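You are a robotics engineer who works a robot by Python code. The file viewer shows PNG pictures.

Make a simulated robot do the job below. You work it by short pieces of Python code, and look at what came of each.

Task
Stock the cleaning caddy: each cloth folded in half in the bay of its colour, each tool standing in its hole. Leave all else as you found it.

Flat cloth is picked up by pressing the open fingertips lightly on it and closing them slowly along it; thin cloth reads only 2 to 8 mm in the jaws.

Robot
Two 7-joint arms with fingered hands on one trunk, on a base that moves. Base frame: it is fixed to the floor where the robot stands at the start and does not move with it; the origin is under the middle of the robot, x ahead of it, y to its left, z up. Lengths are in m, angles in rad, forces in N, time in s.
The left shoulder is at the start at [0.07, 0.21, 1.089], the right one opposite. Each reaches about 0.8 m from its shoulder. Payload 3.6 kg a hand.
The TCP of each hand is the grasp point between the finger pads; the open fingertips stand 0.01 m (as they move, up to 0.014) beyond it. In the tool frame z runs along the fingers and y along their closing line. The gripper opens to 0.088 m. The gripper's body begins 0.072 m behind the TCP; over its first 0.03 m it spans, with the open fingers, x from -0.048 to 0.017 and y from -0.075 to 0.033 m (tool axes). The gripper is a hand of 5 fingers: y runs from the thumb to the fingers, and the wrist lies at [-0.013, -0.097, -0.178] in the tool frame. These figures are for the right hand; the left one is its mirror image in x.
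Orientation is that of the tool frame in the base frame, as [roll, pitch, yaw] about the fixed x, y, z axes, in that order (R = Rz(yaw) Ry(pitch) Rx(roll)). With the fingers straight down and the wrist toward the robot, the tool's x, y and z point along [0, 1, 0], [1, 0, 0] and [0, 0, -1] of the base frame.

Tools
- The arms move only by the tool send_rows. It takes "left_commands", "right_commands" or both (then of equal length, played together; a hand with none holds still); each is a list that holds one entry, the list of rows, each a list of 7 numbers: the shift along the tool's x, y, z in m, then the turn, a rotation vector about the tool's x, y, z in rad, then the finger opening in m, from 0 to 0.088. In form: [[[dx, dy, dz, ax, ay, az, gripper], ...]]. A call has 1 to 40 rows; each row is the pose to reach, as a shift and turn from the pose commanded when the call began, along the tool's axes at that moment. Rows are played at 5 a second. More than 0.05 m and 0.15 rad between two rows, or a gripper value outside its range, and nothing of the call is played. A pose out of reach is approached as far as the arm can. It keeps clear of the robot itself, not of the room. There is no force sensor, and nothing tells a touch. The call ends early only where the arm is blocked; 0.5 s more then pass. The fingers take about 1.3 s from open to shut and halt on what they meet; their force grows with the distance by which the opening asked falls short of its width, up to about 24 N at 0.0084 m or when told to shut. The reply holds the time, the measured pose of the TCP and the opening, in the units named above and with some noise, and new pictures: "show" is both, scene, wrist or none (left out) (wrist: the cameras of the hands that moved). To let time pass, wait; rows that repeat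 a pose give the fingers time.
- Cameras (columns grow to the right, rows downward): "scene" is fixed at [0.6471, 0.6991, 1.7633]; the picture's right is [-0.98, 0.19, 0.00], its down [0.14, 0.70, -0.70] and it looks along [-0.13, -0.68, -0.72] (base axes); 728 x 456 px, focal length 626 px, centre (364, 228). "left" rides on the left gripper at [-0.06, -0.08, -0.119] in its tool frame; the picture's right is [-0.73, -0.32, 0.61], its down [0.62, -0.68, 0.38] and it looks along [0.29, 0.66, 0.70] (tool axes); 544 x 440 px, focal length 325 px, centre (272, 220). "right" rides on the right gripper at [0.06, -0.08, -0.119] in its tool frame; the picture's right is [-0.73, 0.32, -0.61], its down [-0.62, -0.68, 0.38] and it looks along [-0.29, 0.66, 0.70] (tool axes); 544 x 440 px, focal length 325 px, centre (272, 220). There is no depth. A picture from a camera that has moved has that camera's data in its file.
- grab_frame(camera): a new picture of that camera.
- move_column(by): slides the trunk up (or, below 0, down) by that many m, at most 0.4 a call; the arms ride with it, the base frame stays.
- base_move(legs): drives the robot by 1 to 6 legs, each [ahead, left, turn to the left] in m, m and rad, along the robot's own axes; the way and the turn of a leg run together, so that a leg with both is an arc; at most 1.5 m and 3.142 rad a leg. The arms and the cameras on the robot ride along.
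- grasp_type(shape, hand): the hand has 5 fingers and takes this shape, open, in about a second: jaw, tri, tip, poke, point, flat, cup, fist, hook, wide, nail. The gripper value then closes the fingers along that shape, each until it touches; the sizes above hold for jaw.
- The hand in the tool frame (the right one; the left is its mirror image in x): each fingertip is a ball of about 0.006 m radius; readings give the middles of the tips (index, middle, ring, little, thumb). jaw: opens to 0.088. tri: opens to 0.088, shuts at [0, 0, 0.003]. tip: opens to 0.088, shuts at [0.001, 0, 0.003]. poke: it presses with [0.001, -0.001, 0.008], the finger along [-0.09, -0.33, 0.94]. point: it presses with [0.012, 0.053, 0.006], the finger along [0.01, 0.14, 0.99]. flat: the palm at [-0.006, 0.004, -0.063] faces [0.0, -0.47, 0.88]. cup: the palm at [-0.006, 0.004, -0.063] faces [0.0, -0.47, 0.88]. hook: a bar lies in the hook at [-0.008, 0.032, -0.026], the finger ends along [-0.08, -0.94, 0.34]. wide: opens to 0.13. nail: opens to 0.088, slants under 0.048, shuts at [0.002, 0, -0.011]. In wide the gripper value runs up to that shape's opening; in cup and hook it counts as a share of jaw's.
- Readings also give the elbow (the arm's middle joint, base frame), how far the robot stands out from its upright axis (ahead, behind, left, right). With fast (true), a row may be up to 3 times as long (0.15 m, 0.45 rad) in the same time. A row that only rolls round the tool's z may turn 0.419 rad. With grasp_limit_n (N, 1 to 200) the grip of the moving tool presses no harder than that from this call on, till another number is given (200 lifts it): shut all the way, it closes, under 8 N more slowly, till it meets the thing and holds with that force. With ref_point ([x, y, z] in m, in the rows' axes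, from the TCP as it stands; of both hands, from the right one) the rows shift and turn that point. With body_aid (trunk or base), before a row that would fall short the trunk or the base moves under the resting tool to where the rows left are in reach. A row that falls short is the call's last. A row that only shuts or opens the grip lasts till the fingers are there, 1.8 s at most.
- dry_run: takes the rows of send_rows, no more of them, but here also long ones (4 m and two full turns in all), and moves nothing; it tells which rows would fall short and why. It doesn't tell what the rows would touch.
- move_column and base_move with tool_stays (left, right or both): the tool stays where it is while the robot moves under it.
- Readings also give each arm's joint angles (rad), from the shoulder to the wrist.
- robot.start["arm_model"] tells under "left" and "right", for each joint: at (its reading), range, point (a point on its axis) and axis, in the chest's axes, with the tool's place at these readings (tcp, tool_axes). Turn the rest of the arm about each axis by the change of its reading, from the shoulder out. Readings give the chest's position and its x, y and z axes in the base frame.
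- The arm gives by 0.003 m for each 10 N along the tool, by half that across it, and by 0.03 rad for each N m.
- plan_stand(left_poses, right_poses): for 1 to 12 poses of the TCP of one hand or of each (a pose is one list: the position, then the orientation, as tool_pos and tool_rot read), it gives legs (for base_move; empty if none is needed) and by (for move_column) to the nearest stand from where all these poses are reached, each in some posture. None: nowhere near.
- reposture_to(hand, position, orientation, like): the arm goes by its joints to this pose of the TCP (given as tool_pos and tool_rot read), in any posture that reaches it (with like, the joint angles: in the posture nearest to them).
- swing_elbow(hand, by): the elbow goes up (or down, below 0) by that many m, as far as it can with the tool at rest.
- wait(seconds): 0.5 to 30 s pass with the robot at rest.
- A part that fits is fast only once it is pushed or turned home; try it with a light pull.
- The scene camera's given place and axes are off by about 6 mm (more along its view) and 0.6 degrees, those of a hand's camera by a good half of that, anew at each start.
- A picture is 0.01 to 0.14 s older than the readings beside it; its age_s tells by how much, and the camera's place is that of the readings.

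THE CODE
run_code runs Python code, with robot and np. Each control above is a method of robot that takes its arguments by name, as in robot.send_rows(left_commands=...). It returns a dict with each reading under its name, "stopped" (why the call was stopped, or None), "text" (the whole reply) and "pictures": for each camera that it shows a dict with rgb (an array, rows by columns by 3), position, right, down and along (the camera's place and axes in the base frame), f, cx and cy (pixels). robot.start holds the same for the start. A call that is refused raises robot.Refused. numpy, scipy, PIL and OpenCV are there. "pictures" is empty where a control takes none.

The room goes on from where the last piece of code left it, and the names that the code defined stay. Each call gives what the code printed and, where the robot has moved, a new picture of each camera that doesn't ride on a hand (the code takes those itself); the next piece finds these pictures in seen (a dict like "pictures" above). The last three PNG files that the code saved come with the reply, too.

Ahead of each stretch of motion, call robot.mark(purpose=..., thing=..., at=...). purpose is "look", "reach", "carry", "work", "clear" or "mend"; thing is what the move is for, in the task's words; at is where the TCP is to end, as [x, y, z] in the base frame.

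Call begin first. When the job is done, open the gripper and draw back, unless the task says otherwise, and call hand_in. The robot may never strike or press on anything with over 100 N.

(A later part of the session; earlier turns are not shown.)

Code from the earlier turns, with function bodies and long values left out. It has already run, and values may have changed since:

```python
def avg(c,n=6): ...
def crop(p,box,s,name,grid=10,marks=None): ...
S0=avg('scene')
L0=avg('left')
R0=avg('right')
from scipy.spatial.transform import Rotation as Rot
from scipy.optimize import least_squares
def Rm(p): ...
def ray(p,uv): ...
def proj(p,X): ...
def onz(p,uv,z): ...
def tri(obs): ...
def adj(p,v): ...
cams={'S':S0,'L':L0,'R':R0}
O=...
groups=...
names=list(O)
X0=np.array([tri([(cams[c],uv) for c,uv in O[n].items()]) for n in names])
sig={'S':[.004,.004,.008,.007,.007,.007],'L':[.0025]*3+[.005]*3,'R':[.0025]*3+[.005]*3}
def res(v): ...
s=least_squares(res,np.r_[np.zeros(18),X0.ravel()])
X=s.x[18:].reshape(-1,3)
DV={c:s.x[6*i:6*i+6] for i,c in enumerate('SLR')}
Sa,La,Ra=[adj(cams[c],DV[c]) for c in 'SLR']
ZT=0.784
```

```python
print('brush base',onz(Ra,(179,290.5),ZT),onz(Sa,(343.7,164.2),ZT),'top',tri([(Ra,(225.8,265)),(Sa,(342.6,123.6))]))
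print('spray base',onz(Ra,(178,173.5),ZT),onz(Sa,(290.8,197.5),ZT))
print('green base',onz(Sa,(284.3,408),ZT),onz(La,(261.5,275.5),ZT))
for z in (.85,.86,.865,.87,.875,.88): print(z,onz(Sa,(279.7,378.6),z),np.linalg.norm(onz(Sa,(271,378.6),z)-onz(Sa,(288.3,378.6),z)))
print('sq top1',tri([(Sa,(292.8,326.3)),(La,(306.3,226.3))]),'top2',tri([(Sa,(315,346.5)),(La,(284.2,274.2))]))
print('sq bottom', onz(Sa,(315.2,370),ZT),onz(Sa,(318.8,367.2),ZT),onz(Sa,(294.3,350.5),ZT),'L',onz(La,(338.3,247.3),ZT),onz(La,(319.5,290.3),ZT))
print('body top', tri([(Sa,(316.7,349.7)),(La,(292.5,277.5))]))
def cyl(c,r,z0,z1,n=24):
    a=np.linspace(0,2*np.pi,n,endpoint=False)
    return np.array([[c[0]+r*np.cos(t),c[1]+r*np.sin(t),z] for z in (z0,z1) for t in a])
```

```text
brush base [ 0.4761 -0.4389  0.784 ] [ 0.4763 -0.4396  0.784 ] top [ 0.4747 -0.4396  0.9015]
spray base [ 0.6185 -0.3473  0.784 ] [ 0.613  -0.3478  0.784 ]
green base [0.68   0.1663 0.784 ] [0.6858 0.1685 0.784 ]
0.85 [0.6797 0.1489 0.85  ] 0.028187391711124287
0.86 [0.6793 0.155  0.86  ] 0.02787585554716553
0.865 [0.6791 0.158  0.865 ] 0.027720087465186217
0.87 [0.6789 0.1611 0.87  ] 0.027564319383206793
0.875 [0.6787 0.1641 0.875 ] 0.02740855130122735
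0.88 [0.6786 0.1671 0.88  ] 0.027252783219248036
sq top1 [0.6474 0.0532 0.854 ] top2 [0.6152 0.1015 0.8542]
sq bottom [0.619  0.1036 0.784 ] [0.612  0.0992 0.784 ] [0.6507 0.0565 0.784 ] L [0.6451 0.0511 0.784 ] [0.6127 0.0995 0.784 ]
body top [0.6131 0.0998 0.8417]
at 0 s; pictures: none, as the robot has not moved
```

```python
def read(n=1):
    rs=[robot.grab_frame(camera='scene') for i in range(n)]
    return rs
rs=read(12)
print([k for k in rs[0]])
for h in ['left','right']:
    if h+'_tool_pos' in rs[0]:
        a=np.array([r[h+'_tool_pos'] for r in rs]);b=Rot.from_euler('xyz',[r[h+'_tool_rot'] for r in rs])
        print(h,a.mean(0),a.std(0),b.mean().as_euler('xyz'))
AM=robot.start['arm_model']
def fk(h,q,full=False):
    m=AM[h];R=np.eye(3);t=np.zeros(3);pts=[]
    for i in range(7):
        p=np.array(m['point'][i]);a=np.array(m['axis'][i]);a=a/np.linalg.norm(a)
        pts.append(R@p+t)
        Ri=Rot.from_rotvec(a*(q[i]-m['at'][i])).as_matrix()
        t=R@(p-Ri@p)+t;R=R@Ri
    P=R@np.array(m['tcp'])+t;T=R@np.array(m['tool_axes']).T
    return (P,T,np.array(pts)) if full else (P,T)
def ori(yaw=0,pitch=0,roll=0):
    # yaw: heading of tool y (thumb->fingers) in degrees; pitch>0 swings the fingers forward (toward tool y); roll about tool y
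    R0=np.array([[0,1,0],[1,0,0],[0,0,-1.]]).T
    return Rot.from_euler('z',yaw,degrees=True).as_matrix()@R0@Rot.from_euler('x',-pitch,degrees=True).as_matrix()@Rot.from_euler('y',roll,degrees=True).as_matrix()
def ik(h,P,T,q0,chest=np.array([0.0014,-0.0012,1.0888]),hd=0):
    Rc=Rot.from_euler('z',hd).as_matrix()
    Pc=Rc.T@(np.array(P)-chest);Tc=Rc.T@T
    rg=np.array(AM[h]['range'])
    def f(q):
        p,t=fk(h,q);return np.r_[(p-Pc)*100,Rot.from_matrix(t@Tc.T).as_rotvec()*30,(q-q0)*0.03]
    s=least_squares(f,np.clip(q0,rg[:,0]+1e-3,rg[:,1]-1e-3),bounds=(rg[:,0],rg[:,1]))
    e=f(s.x);return s.x,np.linalg.norm(e[:3])/100,np.linalg.norm(e[3:6])/30,Rc@fk(h,s.x,True)[2][3]+chest
qL=np.array(AM['left']['at']);qR=np.array(AM['right']['at'])
for n,h,P,T in [('sq','left',(0.631,0.077,0.835),ori(34)),('sqP','left',(0.631,0.077,0.835),ori(34,20)),('slot','left',(0.644,-0.184,0.84),ori(-3.5)),('slotUp','left',(0.644,-0.184,0.90),ori(-3.5)),('slotP','left',(0.644,-0.184,0.84),ori(-3.5,20)),
  ('green','left',(0.679,0.167,0.865),ori(-20)),('greenUp','left',(0.679,0.167,0.93),ori(-20)),('hM','left',(0.651,-0.076,0.87),ori(-30)),('hMup','left',(0.651,-0.076,0.92),ori(-30)),
  ('brush','right',(0.476,-0.439,0.86),ori(0)),('hS','right',(0.648,-0.12,0.87),ori(0)),('hSup','right',(0.648,-0.12,0.92),ori(0)),('spray','right',(0.615,-0.347,0.87),ori(0)),('hL','right',(0.655,-0.016,0.87),ori(20)),('hLup','right',(0.655,-0.016,0.99),ori(20))]:
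    q,e1,e2,el=ik(h,P,T,qL if h=='left' else qR);print(n,q.round(2),round(e1,4),round(e2,3),el.round(2))
```

```text
['stopped', 'text', 'taken', 'pictures']
sq [ 1.63  0.24 -1.93  1.3   1.06 -1.35  1.8 ] 0.0 0.0 [0.37 0.26 1.1 ]
sqP [ 1.72  0.11 -2.2   1.42  0.87 -1.41  2.15] 0.0 0.0 [0.38 0.22 1.12]
slot [ 1.42 -0.4  -1.57  0.52  0.9  -1.06  1.03] 0.0151 0.029 [0.34 0.06 1.05]
slotUp [ 1.54 -0.4  -1.57  0.53  1.02 -1.13  0.99] 0.0122 0.025 [0.34 0.06 1.08]
slotP [ 1.52 -0.37 -2.03  0.77  0.77 -0.96  1.59] 0.0 0.0 [0.34 0.07 1.06]
green [ 1.57  0.59 -1.73  1.21  1.4  -0.81  0.38] 0.0 0.0 [0.34 0.36 1.08]
greenUp [ 1.66  0.59 -1.66  1.22  1.45 -0.94  0.34] 0.0 0.0 [0.34 0.36 1.11]
hM [ 1.57  0.05 -1.73  0.99  1.34 -0.86  0.54] 0.0 0.0 [0.38 0.2  1.08]
hMup [ 1.64  0.06 -1.67  1.    1.38 -0.94  0.51] 0.0 0.0 [0.38 0.2  1.11]
brush [ 0.46  1.57 -0.63  1.9   1.25 -0.81  0.46] 0.0 0.0 [ 0.1  -0.52  1.09]
hS [-1.15  2.57  0.87  1.65  1.19 -0.73  1.33] 0.0461 0.068 [ 0.32 -0.36  1.18]
hSup [-1.15  2.57  1.    1.6   1.29 -0.85  1.2 ] 0.0309 0.052 [ 0.32 -0.36  1.19]
spray [ 1.02  0.97 -0.9   1.51  0.99 -1.16  0.45] 0.0 0.0 [ 0.24 -0.45  1.  ]
hL [-1.15  2.57  0.94  1.72  1.23 -0.57  1.07] 0.0992 0.127 [ 0.32 -0.36  1.18]
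hLup [-1.15  2.57  1.21  1.62  1.44 -0.82  0.82] 0.0705 0.123 [ 0.32 -0.35  1.19]
at 0 s; pictures: none, as the robot has not moved
```

```python
for n,uv in dict(ff1a=(404,228),ff1b=(466,230),ff1c=(430,238),ff2=(440,203),purple=(408,220)).items(): print(n,onz(Sa,uv,0.01))
for z in (0.2,0.25,0.3): print(z,[onz(Sa,uv,z) for uv in [(460,385),(468,352),(485,342),(530,336),(657,440)]])
print(robot.dry_run(left_commands=[[[0,0,0.001,0,0,0,0.088]]]))
def ikm(h,P,T,chest,hd=0):
    best=None
    for q0 in [np.array([1.3,0.5,-1.4,1.4,1.2,-0.9,0.5]),np.array([0.9,1.0,-0.9,1.6,1.2,-0.9,0.0]),np.array([1.3,0.7,-1.4,1.4,1.6,-0.5,-0.8])]:
        r=ik(h,P,T,q0,np.array(chest),hd)
        if best is None or r[1]+r[2]*.1<best[1]+best[2]*.1-1e-4: best=r
    return best
poses=[('sq','left',(0.631,0.077,0.835),ori(34)),('slot','left',(0.644,-0.184,0.84),ori(-3.5)),('slotUp','left',(0.644,-0.184,0.90),ori(-3.5)),
  ('green','left',(0.679,0.167,0.865),ori(-20)),('hM','left',(0.651,-0.076,0.87),ori(-20)),
  ('brush','right',(0.476,-0.439,0.86),ori(0)),('hS','right',(0.648,-0.12,0.87),ori(0)),('spray','right',(0.615,-0.347,0.87),ori(0)),('hL','right',(0.655,-0.016,0.87),ori(20)),('hLup','right',(0.655,-0.016,0.99),ori(20)),
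  ('pkL','left',(0.44,-0.342,0.793),ori(-94.5)),('pkR','right',(0.54,-0.35,0.793),ori(85.5)),('pkLb','left',(0.46,-0.13,0.80),ori(-94.5)),('pkRb','right',(0.56,-0.135,0.80),ori(85.5)),
  ('yeL','left',(0.57,0.142,0.793),ori(-94.5)),('yeR','right',(0.47,0.15,0.793),ori(85.5)),('yeLb','left',(0.57,-0.06,0.80),ori(-94.5)),('yeRb','right',(0.47,-0.06,0.80),ori(85.5))]
for ch in [(0,0,1.089),(0.0,-0.1,1.089),(0.04,-0.1,1.089)]:
    print(ch)
    for n,h,P,T in poses:
        q,e1,e2,el=ikm(h,P,T,ch);print('  ',n,q.round(2),round(e1,4),round(e2,3),el.round(2))
```

```text
ff1a [ 0.176  -0.9268  0.01  ]
ff1b [-0.0564 -0.8712  0.01  ]
ff1c [ 0.091  -0.8565  0.01  ]
ff2 [ 0.0013 -1.0356  0.01  ]
purple [ 0.1505 -0.9662  0.01  ]
0.2 [array([ 0.215 , -0.1306,  0.2   ]), array([ 0.1609, -0.2291,  0.2   ]), array([ 0.1016, -0.2525,  0.2   ]), array([-0.0358, -0.2475,  0.2   ]), array([-0.241 ,  0.1199,  0.2   ])]
0.25 [array([ 0.2288, -0.1039,  0.25  ]), array([ 0.1764, -0.1993,  0.25  ]), array([ 0.119, -0.222,  0.25 ]), array([-0.0139, -0.2171,  0.25  ]), array([-0.2126,  0.1385,  0.25  ])]
0.3 [array([ 0.2426, -0.0773,  0.3   ]), array([ 0.192 , -0.1695,  0.3   ]), array([ 0.1365, -0.1914,  0.3   ]), array([ 0.008 , -0.1867,  0.3   ]), array([-0.1841,  0.1571,  0.3   ])]
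{'stopped': None, 'text': 'every row is in reach\nleft fingertips at the last pose, as now bent (base frame): [[0.552, 0.026, 1.007], [0.553, 0.04, 1.006], [0.553, 0.054, 1.009], [0.551, 0.067, 1.025], [0.453, 0.031, 1.008]]', 'every row is in reach': '', 'left fingertips at the last pose, as now bent (base frame)': [[0.552, 0.026, 1.007], [0.553, 0.04, 1.006], [0.553, 0.054, 1.009], [0.551, 0.067, 1.025], [0.453, 0.031, 1.008]], 'pictures': {}}
(0, 0, 1.089)
   sq [ 1.56  0.25 -1.81  1.28  0.97 -1.41  1.75] 0.0 0.0 [0.37 0.26 1.08]
   slot [ 1.41 -0.4  -1.57  0.51  0.9  -1.06  1.03] 0.0165 0.032 [0.34 0.06 1.05]
   slotUp [ 1.54 -0.4  -1.57  0.53  1.02 -1.13  0.99] 0.0136 0.028 [0.34 0.06 1.08]
   green [ 1.39  0.58 -1.4   1.2   1.21 -0.96  0.32] 0.0 0.0 [0.34 0.36 1.04]
   hM [ 1.44  0.03 -1.49  0.99  1.02 -1.05  0.72] 0.0 0.0 [0.37 0.19 1.05]
   brush [ 1.27  1.57 -1.43  1.89  1.25 -0.81  0.45] 0.0 0.0 [ 0.1  -0.52  1.08]
   hS [ 1.4   0.53 -1.44  1.42  0.9  -1.2   0.98] 0.0 0.0 [ 0.34 -0.34  1.05]
   spray [ 1.34  1.04 -1.37  1.5   1.14 -0.99  0.55] 0.0 0.0 [ 0.24 -0.46  1.05]
   hL [ 1.42  0.3  -1.46  1.22  1.04 -1.05  0.66] 0.0 0.0 [ 0.37 -0.27  1.05]
   hLup [ 1.62  0.29 -1.39  1.19  1.2  -1.22  0.59] 0.0 0.0 [ 0.37 -0.27  1.11]
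   pkL [ 1.26 -0.4  -1.57  0.85  1.56 -0.82 -0.5 ] 0.0364 0.068 [0.33 0.06 1.01]
   pkR [ 1.07  0.93 -1.1   1.05  1.94 -1.41 -1.51] 0.0 0.0 [ 0.25 -0.44  1.  ]
   pkLb [ 1.2   0.16 -1.43  1.41  1.49 -1.01 -0.51] 0.0 0.0 [0.36 0.23 0.98]
   pkRb [ 1.11  0.64 -1.16  1.31  1.72 -1.2  -1.  ] 0.0 0.0 [ 0.31 -0.37  0.98]
   yeL [ 1.12  0.55 -1.12  1.13  1.75 -1.34 -1.23] 0.0 0.0 [0.32 0.35 0.98]
   yeR [ 1.22  0.11 -1.48  1.38  1.4  -0.93 -0.3 ] 0.0 0.0 [ 0.36 -0.22  0.99]
   yeLb [ 1.2   0.1  -1.21  0.91  1.62 -1.2  -1.  ] 0.0 0.0 [0.36 0.21 0.99]
   yeRb [ 1.14  0.72 -1.36  1.76  1.58 -0.99 -0.58] 0.0 0.0 [ 0.3  -0.39  0.99]
(0.0, -0.1, 1.089)
   sq [ 1.47  0.54 -1.66  1.44  0.85 -1.41  1.61] 0.0 0.0 [0.34 0.24 1.06]
   slot [ 1.4  -0.06 -1.54  0.95  0.85 -1.16  1.08] 0.0 0.0 [0.37 0.06 1.04]
   slotUp [ 1.51 -0.05 -1.51  0.98  0.93 -1.24  1.05] 0.0 0.0 [0.37 0.07 1.07]
   green [ 1.35  0.73 -1.33  1.13  1.36 -0.95  0.04] 0.0 0.0 [0.31 0.29 1.04]
   hM [ 1.42  0.33 -1.46  1.26  1.03 -1.05  0.67] 0.0 0.0 [0.36 0.18 1.05]
   brush [ 1.25  1.44 -1.41  2.11  0.99 -0.98  0.84] 0.0 0.0 [ 0.14 -0.61  1.07]
   hS [ 1.43  0.27 -1.48  1.27  0.86 -1.25  1.09] 0.0 0.0 [ 0.37 -0.36  1.05]
   spray [ 1.35  0.89 -1.39  1.62  0.98 -1.11  0.82] 0.0 0.0 [ 0.28 -0.53  1.05]
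   hL [ 1.45 -0.01 -1.49  0.94  1.03 -1.04  0.7 ] 0.0 0.0 [ 0.37 -0.28  1.05]
   hLup [ 1.65 -0.02 -1.41  0.9   1.18 -1.2   0.61] 0.0 0.0 [ 0.37 -0.27  1.12]
   pkL [ 1.19 -0.2  -1.44  1.07  1.44 -0.98 -0.49] 0.0 0.0 [0.34 0.02 0.98]
   pkR [ 1.03  0.86 -1.08  1.3   1.83 -1.29 -1.23] 0.0 0.0 [ 0.26 -0.52  0.99]
   pkLb [ 1.17  0.45 -1.39  1.64  1.56 -1.04 -0.59] 0.0 0.0 [0.34 0.22 0.98]
   pkRb [ 1.16  0.44 -1.24  1.28  1.63 -1.12 -0.83] 0.0 0.0 [ 0.34 -0.42  0.98]
   yeL [ 1.15  0.7  -1.16  1.02  1.87 -1.41 -1.45] 0.0 0.0 [0.3  0.29 1.  ]
   yeR [ 1.21 -0.24 -1.44  0.96  1.39 -0.93 -0.38] 0.0 0.0 [ 0.34 -0.21  0.99]
   yeLb [ 1.16  0.36 -1.18  1.11  1.68 -1.26 -1.07] 0.0 0.0 [0.34 0.19 0.98]
   yeRb [ 1.2   0.45 -1.44  1.65  1.47 -0.95 -0.39] 0.0 0.0 [ 0.34 -0.42  0.99]
(0.04, -0.1, 1.089)
   sq [ 1.58  0.6  -1.82  1.65  0.91 -1.41  1.77] 0.0 0.0 [0.38 0.26 1.08]
   slot [ 1.38  0.03 -1.52  1.21  0.78 -1.28  1.21] 0.0 0.0 [0.41 0.09 1.03]
   slotUp [ 1.49  0.04 -1.49  1.24  0.88 -1.35  1.19] 0.0 0.0 [0.41 0.09 1.07]
   green [ 1.34  0.87 -1.36  1.39  1.3  -0.94  0.19] 0.0 0.0 [0.32 0.33 1.04]
   hM [ 1.4   0.42 -1.46  1.49  0.96 -1.13  0.81] 0.0 0.0 [0.4  0.21 1.04]
   brush [ 1.25  1.56 -1.44  2.25  0.96 -0.97  0.89] 0.0 0.0 [ 0.14 -0.62  1.08]
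   hS [ 1.4   0.34 -1.46  1.49  0.81 -1.34  1.2 ] 0.0 0.0 [ 0.4  -0.38  1.04]
   spray [ 1.32  0.99 -1.38  1.81  0.94 -1.15  0.91] 0.0 0.0 [ 0.3  -0.55  1.05]
   hL [ 1.43  0.09 -1.49  1.21  0.94 -1.13  0.87] 0.0 0.0 [ 0.41 -0.31  1.05]
   hLup [ 1.65  0.08 -1.42  1.18  1.13 -1.27  0.79] 0.0 0.0 [ 0.41 -0.3   1.12]
   pkL [ 1.21 -0.15 -1.52  1.27  1.37 -0.94 -0.29] 0.0 0.0 [0.39 0.04 0.98]
   pkR [ 0.99  1.   -1.12  1.52  1.86 -1.2  -1.16] 0.0 0.0 [ 0.27 -0.55  1.  ]
   pkLb [ 1.19  0.51 -1.46  1.81  1.5  -0.98 -0.45] 0.0 0.0 [0.37 0.24 0.99]
   pkRb [ 1.15  0.55 -1.3   1.5   1.61 -1.06 -0.69] 0.0 0.0 [ 0.36 -0.44  0.98]
   yeL [ 1.04  0.83 -1.08  1.29  1.84 -1.38 -1.34] 0.0 0.0 [0.31 0.32 0.99]
   yeR [ 1.22 -0.18 -1.53  1.18  1.32 -0.9  -0.17] 0.0 0.0 [ 0.39 -0.23  0.99]
   yeLb [ 1.14  0.48 -1.24  1.37  1.67 -1.19 -0.93] 0.0 0.0 [0.37 0.23 0.98]
   yeRb [ 1.22  0.5  -1.51  1.82  1.39 -0.91 -0.23] 0.0 0.0 [ 0.37 -0.43  1.  ]
at 0 s; pictures: scene
```

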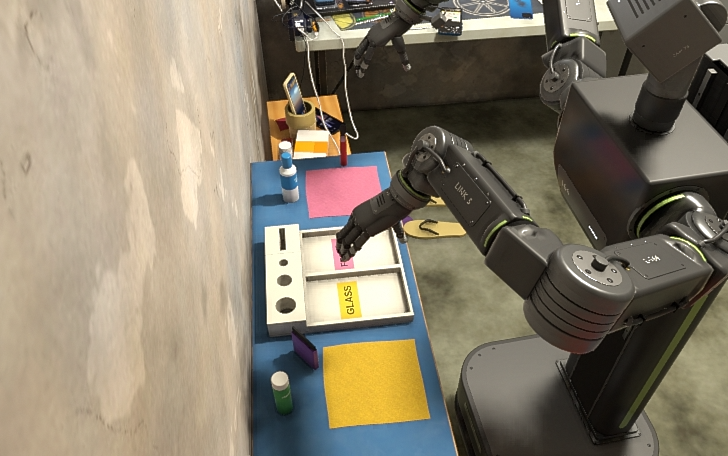

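```python
robot.mark(purpose='reach',thing='squeegee',at=[0.544,-0.069,1.011])
r=robot.base_move(legs=[[0.04,-0.10,0]])
print(r['text'])
RS=[r]
for h in ['left','right']:
    r=robot.grasp_type(shape='tri',hand=h);RS.append(r)
print(r['text'])
S1=avg('scene');L1=avg('left');R1=avg('right')
crop(L1,(0,0,544,440),2,'a.png',20);crop(R1,(0,0,544,440),2,'b.png',20)
```

```text
clock: 1.9
left_tool_pos: [0.5445, -0.0699, 1.0099]
left_tool_rot: [-3.14, -0.002, 1.57]
left_grip_width: 0.0876
left_shape: jaw
left_fingertips: [[-0.0048, 0.0481, 0.0023], [0.0093, 0.0501, 0.0031], [0.0227, 0.0491, -0.0003], [0.0365, 0.048, -0.0159], [0.0005, -0.05, 0.0009]]
left_joint angles: [1.991, 0.482, -1.719, 1.937, 1.29, -1.412, 1.492]
left_elbow: [0.3736, 0.228, 1.2055]
right_tool_pos: [0.4308, -0.5118, 1.0478]
right_tool_rot: [-3.14, 0.0, 1.568]
right_grip_width: 0.0874
right_shape: jaw
right_fingertips: [[0.0045, 0.0495, 0.0027], [-0.0083, 0.0504, 0.0018], [-0.0227, 0.0501, 0.0005], [-0.0359, 0.0477, -0.0166], [0.0003, -0.0494, 0.0007]]
right_joint angles: [0.642, 2.094, -0.45, 2.145, 1.84, -0.939, 0.365]
right_elbow: [0.0464, -0.5829, 1.2173]
trunk travel left (down, up): [-0.625, 0.315]
robot x, y, heading: [0.0392, -0.0993, -0.004]
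stands out: [0.568, 0.267, 0.387, 0.555]
chest position: [0.0428, -0.1014, 1.0886]
chest axes: [[1.0, -0.0017, -0.0017], [0.0017, 1.0, 0.0005], [0.0017, -0.0005, 1.0]]
clock: 3.7
left_tool_pos: [0.5443, -0.0695, 1.0089]
left_tool_rot: [-3.14, -0.002, 1.57]
left_grip_width: 0.0863
left_shape: tri
left_fingertips: [[-0.0068, 0.0484, 0.0019], [0.008, 0.0499, 0.0031], [0.0208, -0.0061, -0.0453], [0.0297, -0.008, -0.0521], [0.0005, -0.05, 0.0009]]
left_joint angles: [1.991, 0.482, -1.719, 1.936, 1.29, -1.412, 1.492]
left_elbow: [0.3736, 0.228, 1.2055]
right_tool_pos: [0.4306, -0.5127, 1.048]
right_tool_rot: [-3.14, 0.0, 1.568]
right_grip_width: 0.0865
right_shape: tri
right_fingertips: [[0.0079, 0.0494, 0.0015], [-0.0071, 0.0496, 0.0027], [-0.0204, -0.0056, -0.043], [-0.0305, -0.0081, -0.0464], [0.0003, -0.0494, 0.0007]]
right_joint angles: [0.642, 2.094, -0.45, 2.145, 1.84, -0.939, 0.365]
right_elbow: [0.0464, -0.5829, 1.2173]
trunk travel left (down, up): [-0.625, 0.315]
robot x, y, heading: [0.0392, -0.0993, -0.004]
stands out: [0.568, 0.267, 0.387, 0.556]
chest position: [0.0432, -0.1019, 1.0898]
chest axes: [[1.0, -0.0017, -0.002], [0.0017, 1.0, 0.0012], [0.002, -0.0012, 1.0]]
at 4 s; pictures: scene, a.png, b.png
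```

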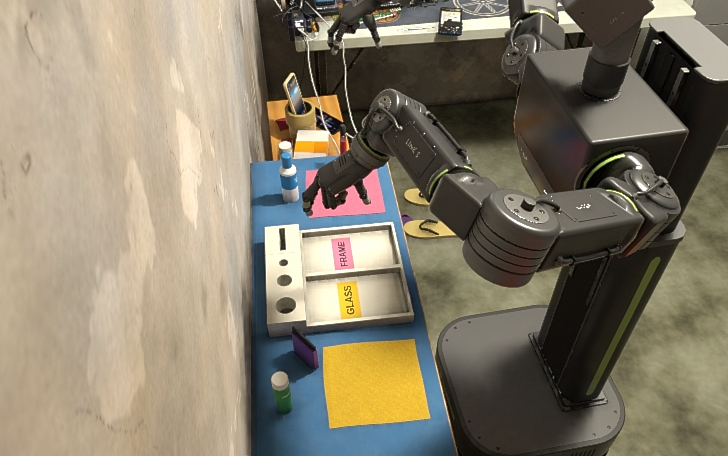

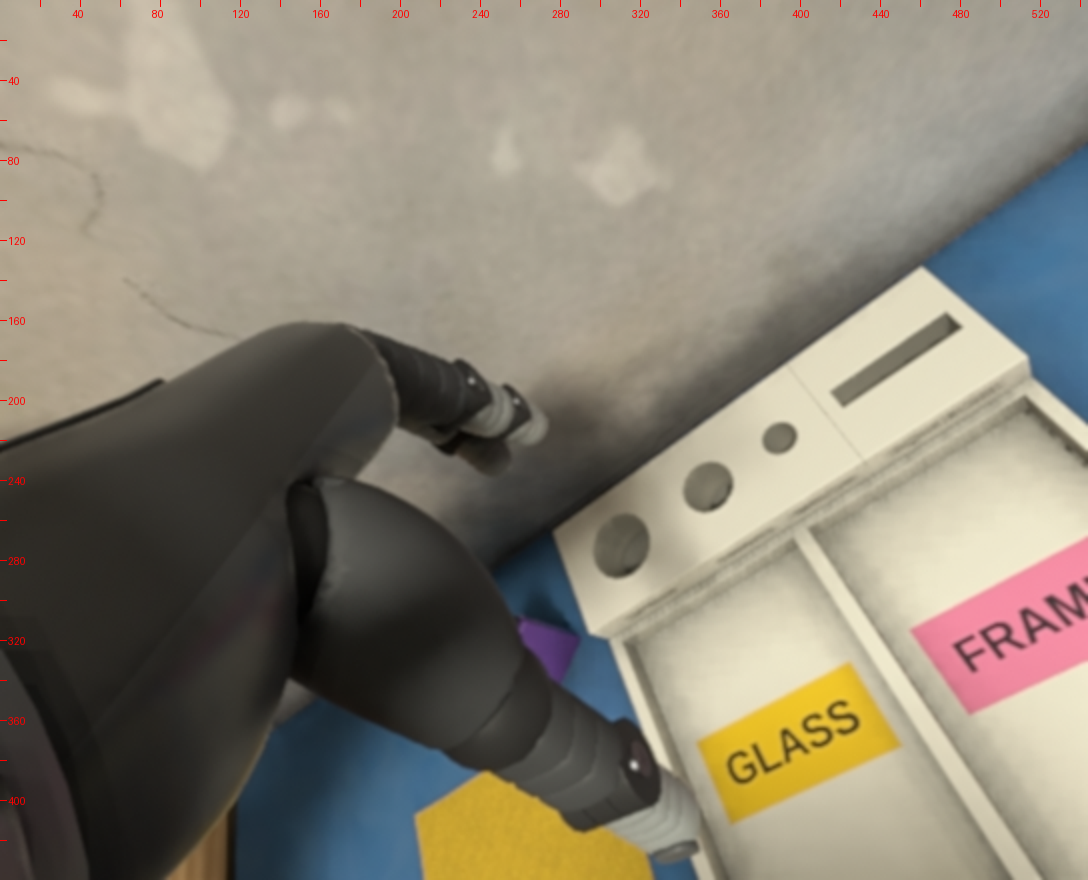

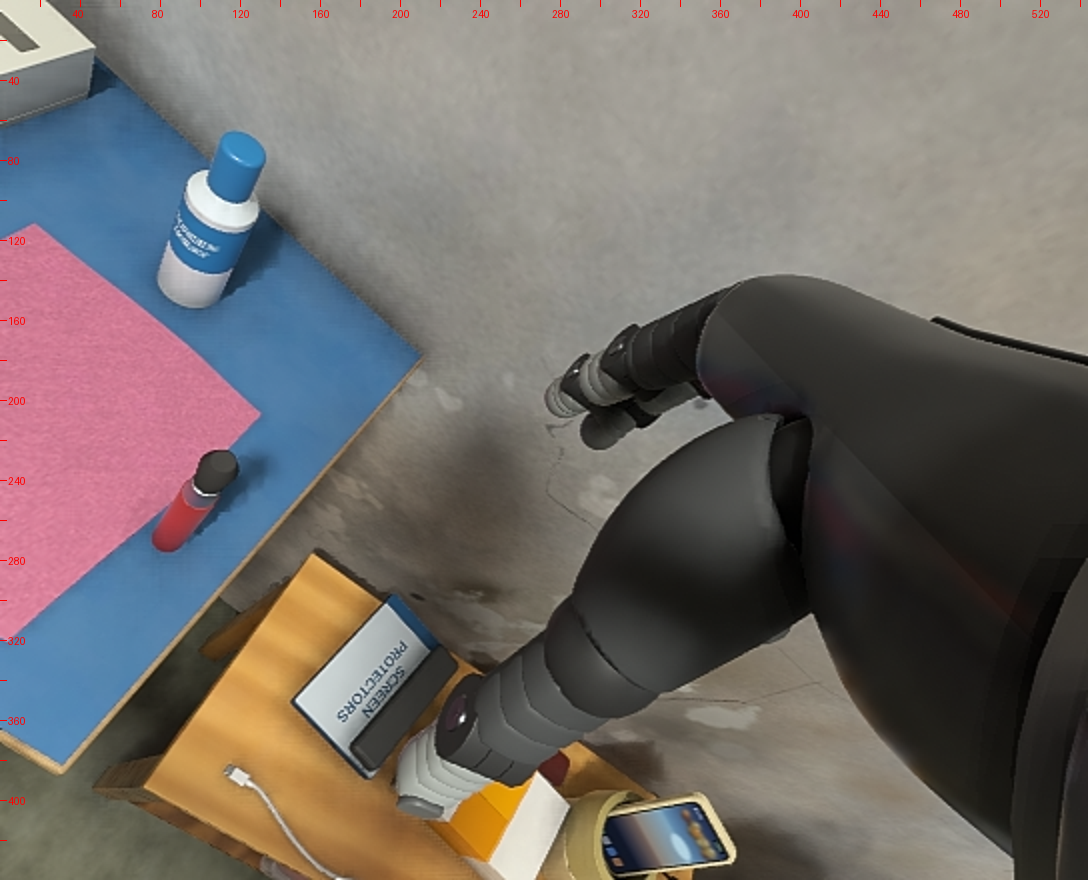

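```python
crop(L1,(265,120,544,330),5,'a.png')
L1a=adj(L1,DV['L']);R1a=adj(R1,DV['R'])
HL=np.array([0.6548,-0.0162]);
crop(L0,(340,170,390,220),16,'b.png',marks=np.r_[proj(La,cyl(HL,0.0185,0.8255,0.79,36))])
crop(R1,(0,0,230,290),4,'c.png')
```

```text
at 4 s; pictures: a.png, b.png, c.png
```

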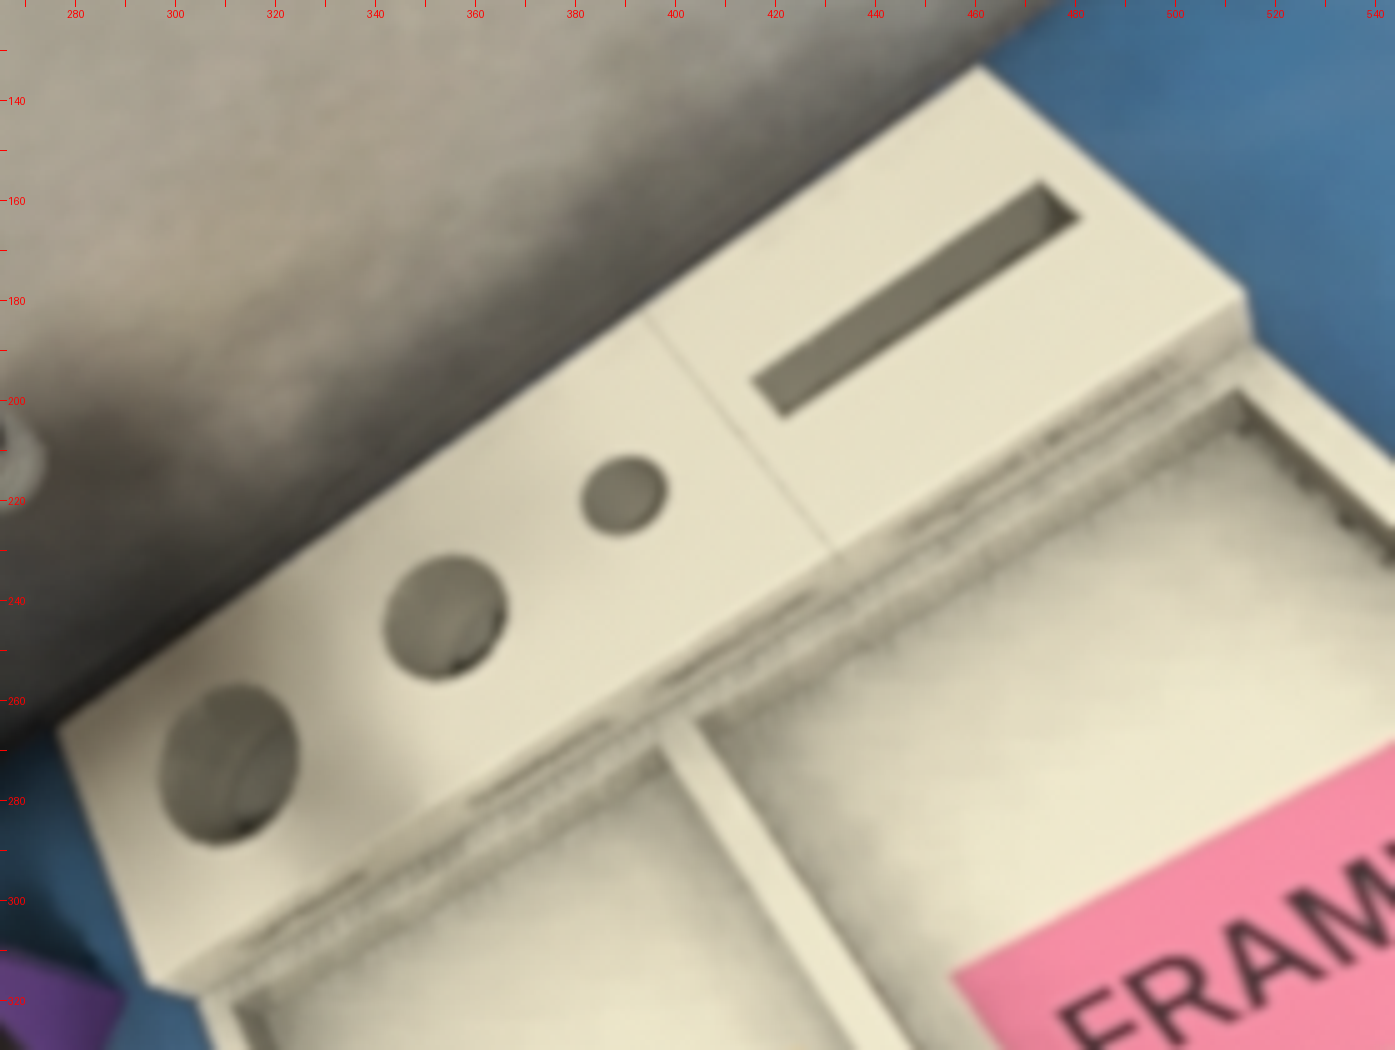

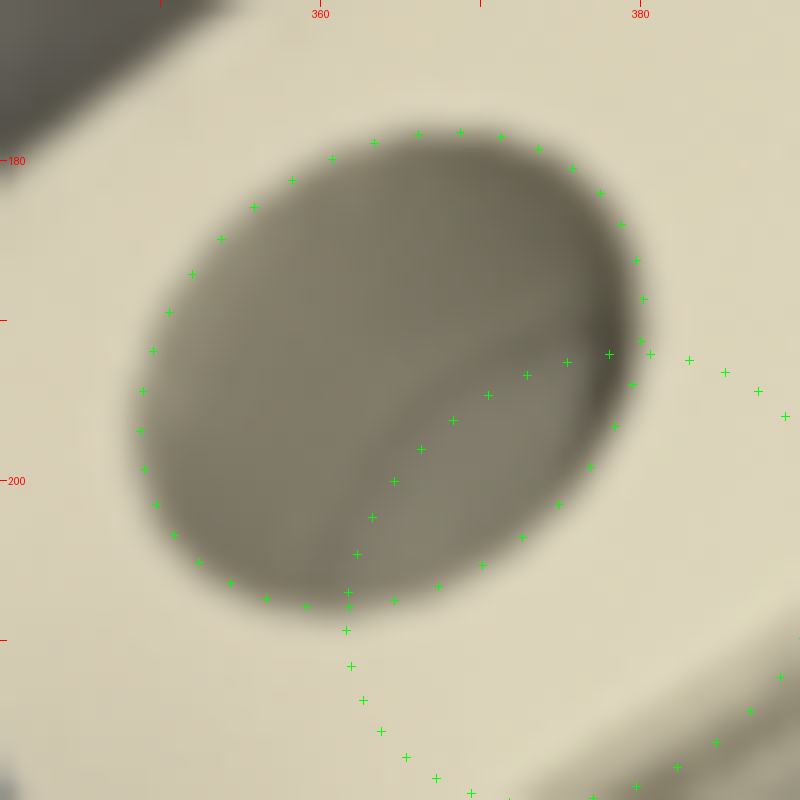

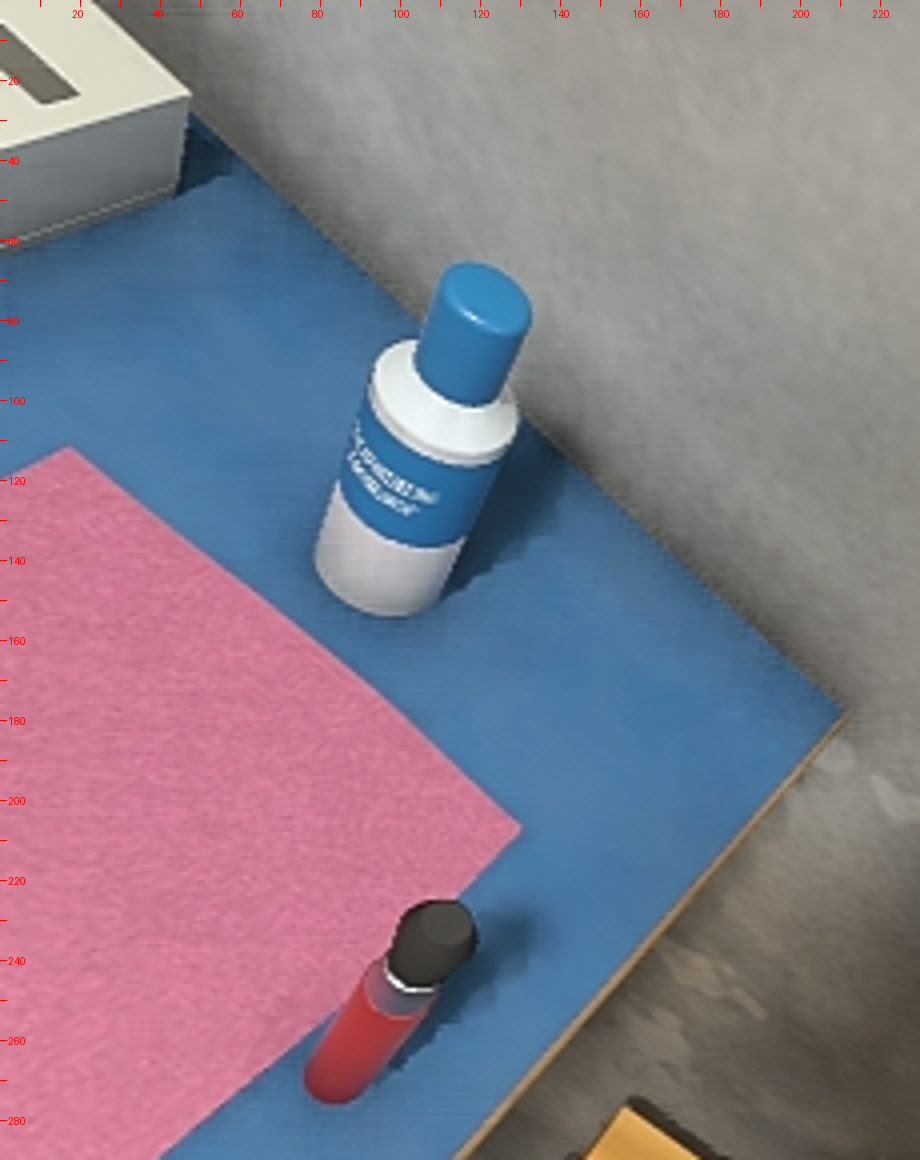

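```python
cams.update({'L1':L1,'R1':R1})
def add(c,d):
    for n,uv in d.items(): O.setdefault(n,{})[c]=uv
add('L1',{'bl++':(276.2,266),'bl+-':(460.8,132.6),'bl--':(514.4,178.2),'bl-+':(294.4,316.8),'hL':(311,272.8),'hM':(354.2,243.4),'hS':(389.8,219),'sl++':(414.8,196),'sl-+':(421.6,204),'sl+-':(473.2,155.6),'sl--':(481.6,163.4),'gl++':(348.5,371),'gl+-':(425,330.5),'gl--':(451,372.5),'gl-+':(366,412),'ye++':(207,407.5)})
add('R1',{'bl+-':(48,23.3),'sl+-':(20.3,23.8),'sl--':(11,26.3),'pk++':(17.3,111.5),'pk+-':(130.8,207),'tb+-':(211,177.3),'cap':(121,74.3),'brt':(111.3,231),'tb--':(31,383.5)})
add('S',{'ye++':(329.5,428.8)});add('R',{'brt':(225.8,265)})
groups[0].append('ye++')
def BA(show=True):
    global DV,XP,CA
    names=[n for n in O if len(O[n])>1];cl=list(cams);hc=[c for c in cl if c[0]!='S']
    X0=np.array([tri([(cams[c],uv) for c,uv in O[n].items()]) for n in names])
    nb=18+6*len(hc)
    def getc(v):
        cs={}
        for c in cl:
            i='SLR'.index(c[0]);d=v[6*i:6*i+6].copy()
            if c in hc: j=hc.index(c);d=d+v[18+6*j:24+6*j]
            cs[c]=adj(cams[c],d)
        return cs
    def res(v):
        cs=getc(v);X=v[nb:].reshape(-1,3);r=[]
        for i,c in enumerate('SLR'): r+=list(v[6*i:6*i+6]/sig[c])
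        r+=list(v[18:nb]/np.tile([.0004]*3+[.001]*3,len(hc)))
        for n,x in zip(names,X):
            for c,uv in O[n].items(): r+=list((proj(cs[c],x)-uv)/0.4)
        for g in groups:
            z=np.array([X[names.index(n),2] for n in g]); r+=list((z-z.mean())/0.0005)
        return np.array(r)
    s=least_squares(res,np.r_[np.zeros(nb),X0.ravel()])
    DV={c:s.x[6*i:6*i+6] for i,c in enumerate('SLR')};CA=getc(s.x)
    XP=dict(zip(names,s.x[nb:].reshape(-1,3)))
    cov=np.linalg.inv(s.jac.T@s.jac);sd=np.sqrt(np.diag(cov))[nb:].reshape(-1,3)
    if show:
        print(s.cost,len(s.fun)-len(s.x));print(s.x[:nb].reshape(-1,6))
        for n,d in zip(names,sd): print(n,XP[n],d)
BA()

from scipy.spatial.transform import Slerp
from scipy.interpolate import PchipInterpolator
def pose(r,h): return np.array(r[h+'_tool_pos']),Rot.from_euler('xyz',r[h+'_tool_rot']).as_matrix()
CMD={}
for h in ['left','right']:
    CMD[h]=[np.mean([r[h+'_tool_pos'] for r in RS],0),Rot.from_euler('xyz',[r[h+'_tool_rot'] for r in RS]).mean().as_matrix(),0.088]
def plan(h,wps,v=0.035,w=0.11,rnd=0.02):
    """dense path through waypoints (pos,R,grip) with rounded corners; returns sampler and needed rows"""
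    P0,R0,g0=CMD[h];Ps=[np.array(P0)];Rs=[R0];gs=[g0]
    for wp in wps:
        Ps.append(np.array(wp[0],float) if wp[0] is not None else Ps[-1]);Rs.append(wp[1] if len(wp)>1 and wp[1] is not None else Rs[-1]);gs.append(wp[2] if len(wp)>2 and wp[2] is not None else gs[-1])
    Ps=np.array(Ps);rv=np.array([Rot.from_matrix(R0.T@R).as_rotvec() for R in Rs])
    seg=[max(np.linalg.norm(Ps[i+1]-Ps[i])/v,Rot.from_matrix(Rs[i].T@Rs[i+1]).magnitude()/w,abs(gs[i+1]-gs[i])/0.015,1e-3) for i in range(len(Ps)-1)]
    t=np.r_[0,np.cumsum(seg)];Y=np.c_[Ps,rv,gs]
    def lin(s): return np.array([np.interp(s,t,Y[:,k]) for k in range(7)])
    def f(u):
        s=u*t[-1];y=lin(s)
        for i in range(1,len(t)-1):
            d=min(rnd/v,seg[i-1]*.5,seg[i]*.5)
            if abs(s-t[i])<d:
                a=(s-t[i]+d)/(2*d);y=(1-a)**2*lin(t[i]-d)+2*a*(1-a)*Y[i]+a*a*lin(t[i]+d)
        return y
    return f,t[-1]
def ease(n):
    sp=np.minimum(1,np.minimum(np.arange(n)+1.0,n-np.arange(n))/2.5);return np.cumsum(sp)/sp.sum()
def mkrows(paths,v=0.035,w=0.11,rnd=0.02,nmin=1,hold=0):
    pl={h:plan(h,wps,v,w,rnd) for h,wps in paths.items()};T=max(p[1] for p in pl.values())
    n=max(nmin,1)
    while np.diff(np.r_[0,ease(n)]).max()*T>1.0001: n+=1
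    out={};end={}
    for h,(f,_) in pl.items():
        P0,R0,_g=CMD[h];rows=[]
        for u in ease(n):
            y=f(min(u,1));rows.append([float(x) for x in np.r_[R0.T@(y[:3]-P0),y[3:6],np.clip(y[6],0,0.088)]])
        rows+=[rows[-1]]*hold
        out[h+'_commands']=[rows];end[h]=[y[:3],R0@Rot.from_rotvec(y[3:6]).as_matrix(),float(y[6])]
    return out,end
def rep(r,hs=('left','right')):
    print('t',r['clock'],'stopped',r['stopped'],[l for l in r['text'].split('\n') if ':' not in l or 'short' in l])
    for h in hs:
        P,R=pose(r,h)
        print(h,P,'err mm',((P-CMD[h][0])*1000).round(1),'rot',Rot.from_matrix(R@CMD[h][1].T).as_rotvec().round(3),'grip',r[h+'_grip_width'],'q',r[h+'_joint angles'])
        print('   tips',r[h+'_fingertips'])
def go(paths,dry=False,kw={},**k):
    global LAST
    rows,end=mkrows(paths,**k)
    if dry:
        print(len(list(rows.values())[0][0]),'rows',robot.dry_run(**rows)['text']);return
    r=robot.send_rows(**rows,**kw);CMD.update(end);LAST=r;rep(r,list(paths));return r
```

```text
29.169202479141433 103
[[ 0.0041  0.0066  0.0005 -0.0028 -0.0055 -0.0012]
 [-0.0012 -0.0028  0.0007 -0.0016 -0.0043  0.0013]
 [ 0.001   0.0018 -0.001  -0.0044  0.0011 -0.0019]
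 [ 0.0001 -0.0006  0.0004  0.0011 -0.0003 -0.0003]
 [-0.0002 -0.0001 -0.0002  0.0002 -0.0005 -0.0005]
 [-0.0001  0.0005 -0.0003 -0.0012  0.0001  0.0004]
 [ 0.0002  0.0001  0.0002 -0.0003  0.0005  0.0004]]
pk++ [ 0.582  -0.2744  0.7818] [0.0022 0.002  0.0025]
pk+- [ 0.5702 -0.4336  0.7822] [0.0023 0.0022 0.0025]
pk-- [ 0.4012 -0.4199  0.7819] [0.0021 0.0022 0.0025]
tb+- [ 0.6956 -0.4902  0.7813] [0.0027 0.0024 0.0025]
tb-- [ 0.3701 -0.4716  0.7816] [0.0021 0.0022 0.0025]
ye+- [0.6002 0.0611 0.7818] [0.0023 0.0021 0.0025]
cap [ 0.6134 -0.3483  0.9054] [0.0022 0.002  0.0022]
bl+- [ 0.679  -0.2256  0.8231] [0.0023 0.002  0.0023]
bl-- [ 0.6082 -0.2209  0.8231] [0.0021 0.0019 0.0023]
bl++ [0.6941 0.0208 0.823 ] [0.0024 0.0021 0.0023]
bl-+ [0.6241 0.025  0.8229] [0.0022 0.0021 0.0023]
hS [ 0.6499 -0.1204  0.8228] [0.0022 0.0019 0.0023]
hM [ 0.6527 -0.0756  0.8226] [0.0022 0.002  0.0023]
hL [ 0.6564 -0.0158  0.8225] [0.0023 0.002  0.0023]
sl+- [ 0.6502 -0.2159  0.8228] [0.0022 0.002  0.0023]
sl-- [ 0.6384 -0.2149  0.8228] [0.0022 0.002  0.0023]
sl++ [ 0.6538 -0.1536  0.8228] [0.0022 0.0019 0.0023]
sl-+ [ 0.642  -0.1529  0.8228] [0.0022 0.0019 0.0023]
gl+- [ 0.5525 -0.079   0.7866] [0.0021 0.0019 0.0024]
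gl-- [ 0.5132 -0.0767  0.7865] [0.0021 0.0019 0.0024]
gl++ [0.5574 0.0101 0.7865] [0.0021 0.002  0.0024]
gl-+ [0.5184 0.0121 0.7865] [0.0021 0.002  0.0024]
in-+ [0.4287 0.0286 0.8024] [0.002  0.002  0.0026]
ye++ [0.6125 0.2209 0.782 ] [0.0024 0.0026 0.0025]
brt [ 0.4756 -0.4407  0.8979] [0.0021 0.0021 0.0025]
at 4 s; pictures: none, as the robot has not moved
```

```python
Sa,La,Ra,L1a,R1a=[CA[c] for c in ['S','L','R','L1','R1']]
ZT=0.781;ZB=0.8228
a=tri([(Sa,(292.8,326.3)),(La,(306.3,226.3))]);b=tri([(Sa,(315,346.5)),(La,(284.2,274.2))]);print(a,b)
print(onz(Sa,(315.2,370),ZT),onz(Sa,(318.8,367.2),ZT),onz(Sa,(294.3,350.5),ZT),'L',onz(La,(338.3,247.3),ZT),onz(La,(319.5,290.3),ZT),onz(L1a,(290.3,319),ZT))
SQ=(a+b)/2;SQyaw=np.degrees(np.arctan2(a[0]-b[0],b[1]-a[1]));print(SQ,SQyaw)
print('brush',onz(Ra,(179,290.5),ZT),onz(R1a,(83.3,268.7),ZT),onz(Sa,(343.7,164.2),ZT))
BR=np.array([0.4758,-0.4408])
for uv in [(98.5,254.3),(102,248.2)]:
    for z in (.85,.86,.87,.88): print(uv,z,onz(R1a,uv,z),np.linalg.norm(onz(R1a,uv,z)[:2]-BR))
path={'left':[((0.60,0.03,0.95),ori(22),0.05),((SQ[0],SQ[1],0.905),ori(SQyaw),0.036),((SQ[0],SQ[1],0.872),None,None)],
      'right':[((BR[0]-0.005,BR[1]-0.005,0.97),ori(0),0.045),((BR[0],BR[1],0.92),None,0.04)]}
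go(path,dry=True)
```

```text
[0.6491 0.0543 0.8512] [0.6166 0.1031 0.8514]
[0.6206 0.1054 0.781 ] [0.6135 0.1009 0.781 ] [0.6526 0.0578 0.781 ] L [0.6464 0.0522 0.781 ] [0.6137 0.101  0.781 ] [0.6463 0.0529 0.781 ]
[0.6328 0.0787 0.8513] 33.66516154124715
brush [ 0.4772 -0.441   0.781 ] [ 0.4769 -0.4402  0.781 ] [ 0.4769 -0.4419  0.781 ]
(98.5, 254.3) 0.85 [ 0.4724 -0.4439  0.85  ] 0.004617205456884709
(98.5, 254.3) 0.86 [ 0.4686 -0.4442  0.86  ] 0.007995348183166743
(98.5, 254.3) 0.87 [ 0.4647 -0.4445  0.87  ] 0.01166685496329386
(98.5, 254.3) 0.88 [ 0.4609 -0.4448  0.88  ] 0.01542362871455634
(102, 248.2) 0.85 [ 0.4789 -0.4427  0.85  ] 0.003649407577597448
(102, 248.2) 0.86 [ 0.4749 -0.443   0.86  ] 0.002351126024043906
(102, 248.2) 0.87 [ 0.4709 -0.4433  0.87  ] 0.005532624257751969
(102, 248.2) 0.88 [ 0.4668 -0.4436  0.88  ] 0.009410876072768812
9 rows every row is in reach
left fingertips at the last pose, as now bent (base frame): [[0.676, 0.1, 0.871], [0.67, 0.112, 0.87], [0.615, 0.092, 0.919], [0.609, 0.099, 0.925], [0.59, 0.051, 0.872]]
right fingertips at the last pose, as now bent (base frame): [[0.524, -0.433, 0.919], [0.525, -0.447, 0.918], [0.469, -0.461, 0.965], [0.467, -0.471, 0.967], [0.425, -0.44, 0.92]]
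at 4 s; pictures: scene
```

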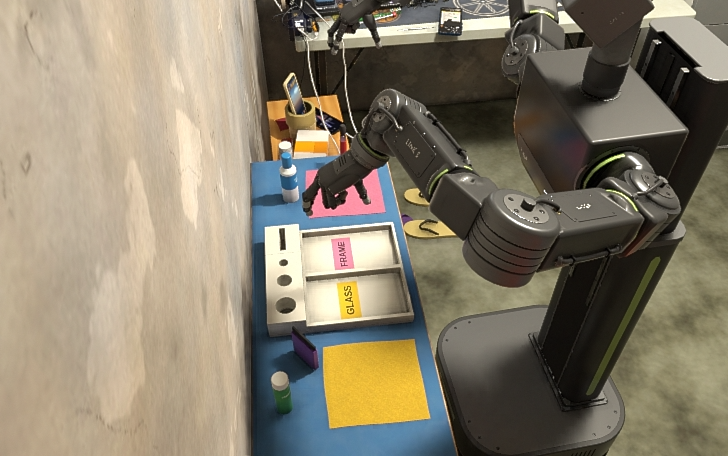

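```python
robot.mark(purpose='reach',thing='squeegee and brush',at=[float(SQ[0]),float(SQ[1]),0.872])
r=go(path,v=0.028,w=0.09)
S2=avg('scene');L2=avg('left');R2=avg('right')
def box(c,yaw,L,T,z0,z1):
    u=np.array([-np.sin(np.radians(yaw)),np.cos(np.radians(yaw))]);n=np.array([u[1],-u[0]])
    return np.array([[*(np.array(c[:2])+u*L/2*i+n*T/2*j),z] for i in(-1,1) for j in(-1,1) for z in(z0,z1)])
def tipsW(r,h):
    P,R=pose(r,h);return P+np.array(r[h+'_fingertips'])@R.T
L2a=adj(L2,DV['L']);R2a=adj(R2,DV['R'])
crop(L2,(130,150,430,420),4,'a.png',marks=proj(L2a,np.r_[box(SQ,SQyaw,0.058,0.0085,ZT,0.839),box(SQ,SQyaw,0.058,0.002,0.8513,0.8513),tipsW(r,'left')]))
crop(R2,(100,150,400,420),4,'b.png',marks=proj(R2a,np.r_[cyl(BR,0.0075,ZT,0.852,12),[[*BR,0.898]],tipsW(r,'right')]))
```

```text
t 7.2 stopped None []
left [0.6307 0.0788 0.8724] err mm [-2.1  0.1  0.4] rot [ 0.002  0.001 -0.002] grip 0.0364 q [1.937, 0.529, -2.206, 1.702, 1.161, -1.222, 1.878]
   tips [[-0.007, 0.0239, 0.0029], [0.0078, 0.0239, 0.0027], [0.0207, -0.0064, -0.047], [0.0297, -0.008, -0.0521], [0.0007, -0.0254, 0.0027]]
right [ 0.4743 -0.4393  0.9203] err mm [-1.5  1.5  0.3] rot [ 0.     0.002 -0.003] grip 0.0388 q [0.016, 1.834, -0.113, 2.288, 1.189, -0.867, 0.934]
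   tips [[0.0073, 0.0258, 0.0036], [-0.0081, 0.0254, 0.0029], [-0.0212, -0.0063, -0.0456], [-0.0299, -0.007, -0.0516], [0.0004, -0.0272, 0.0011]]
at 7 s; pictures: scene, a.png, b.png
```

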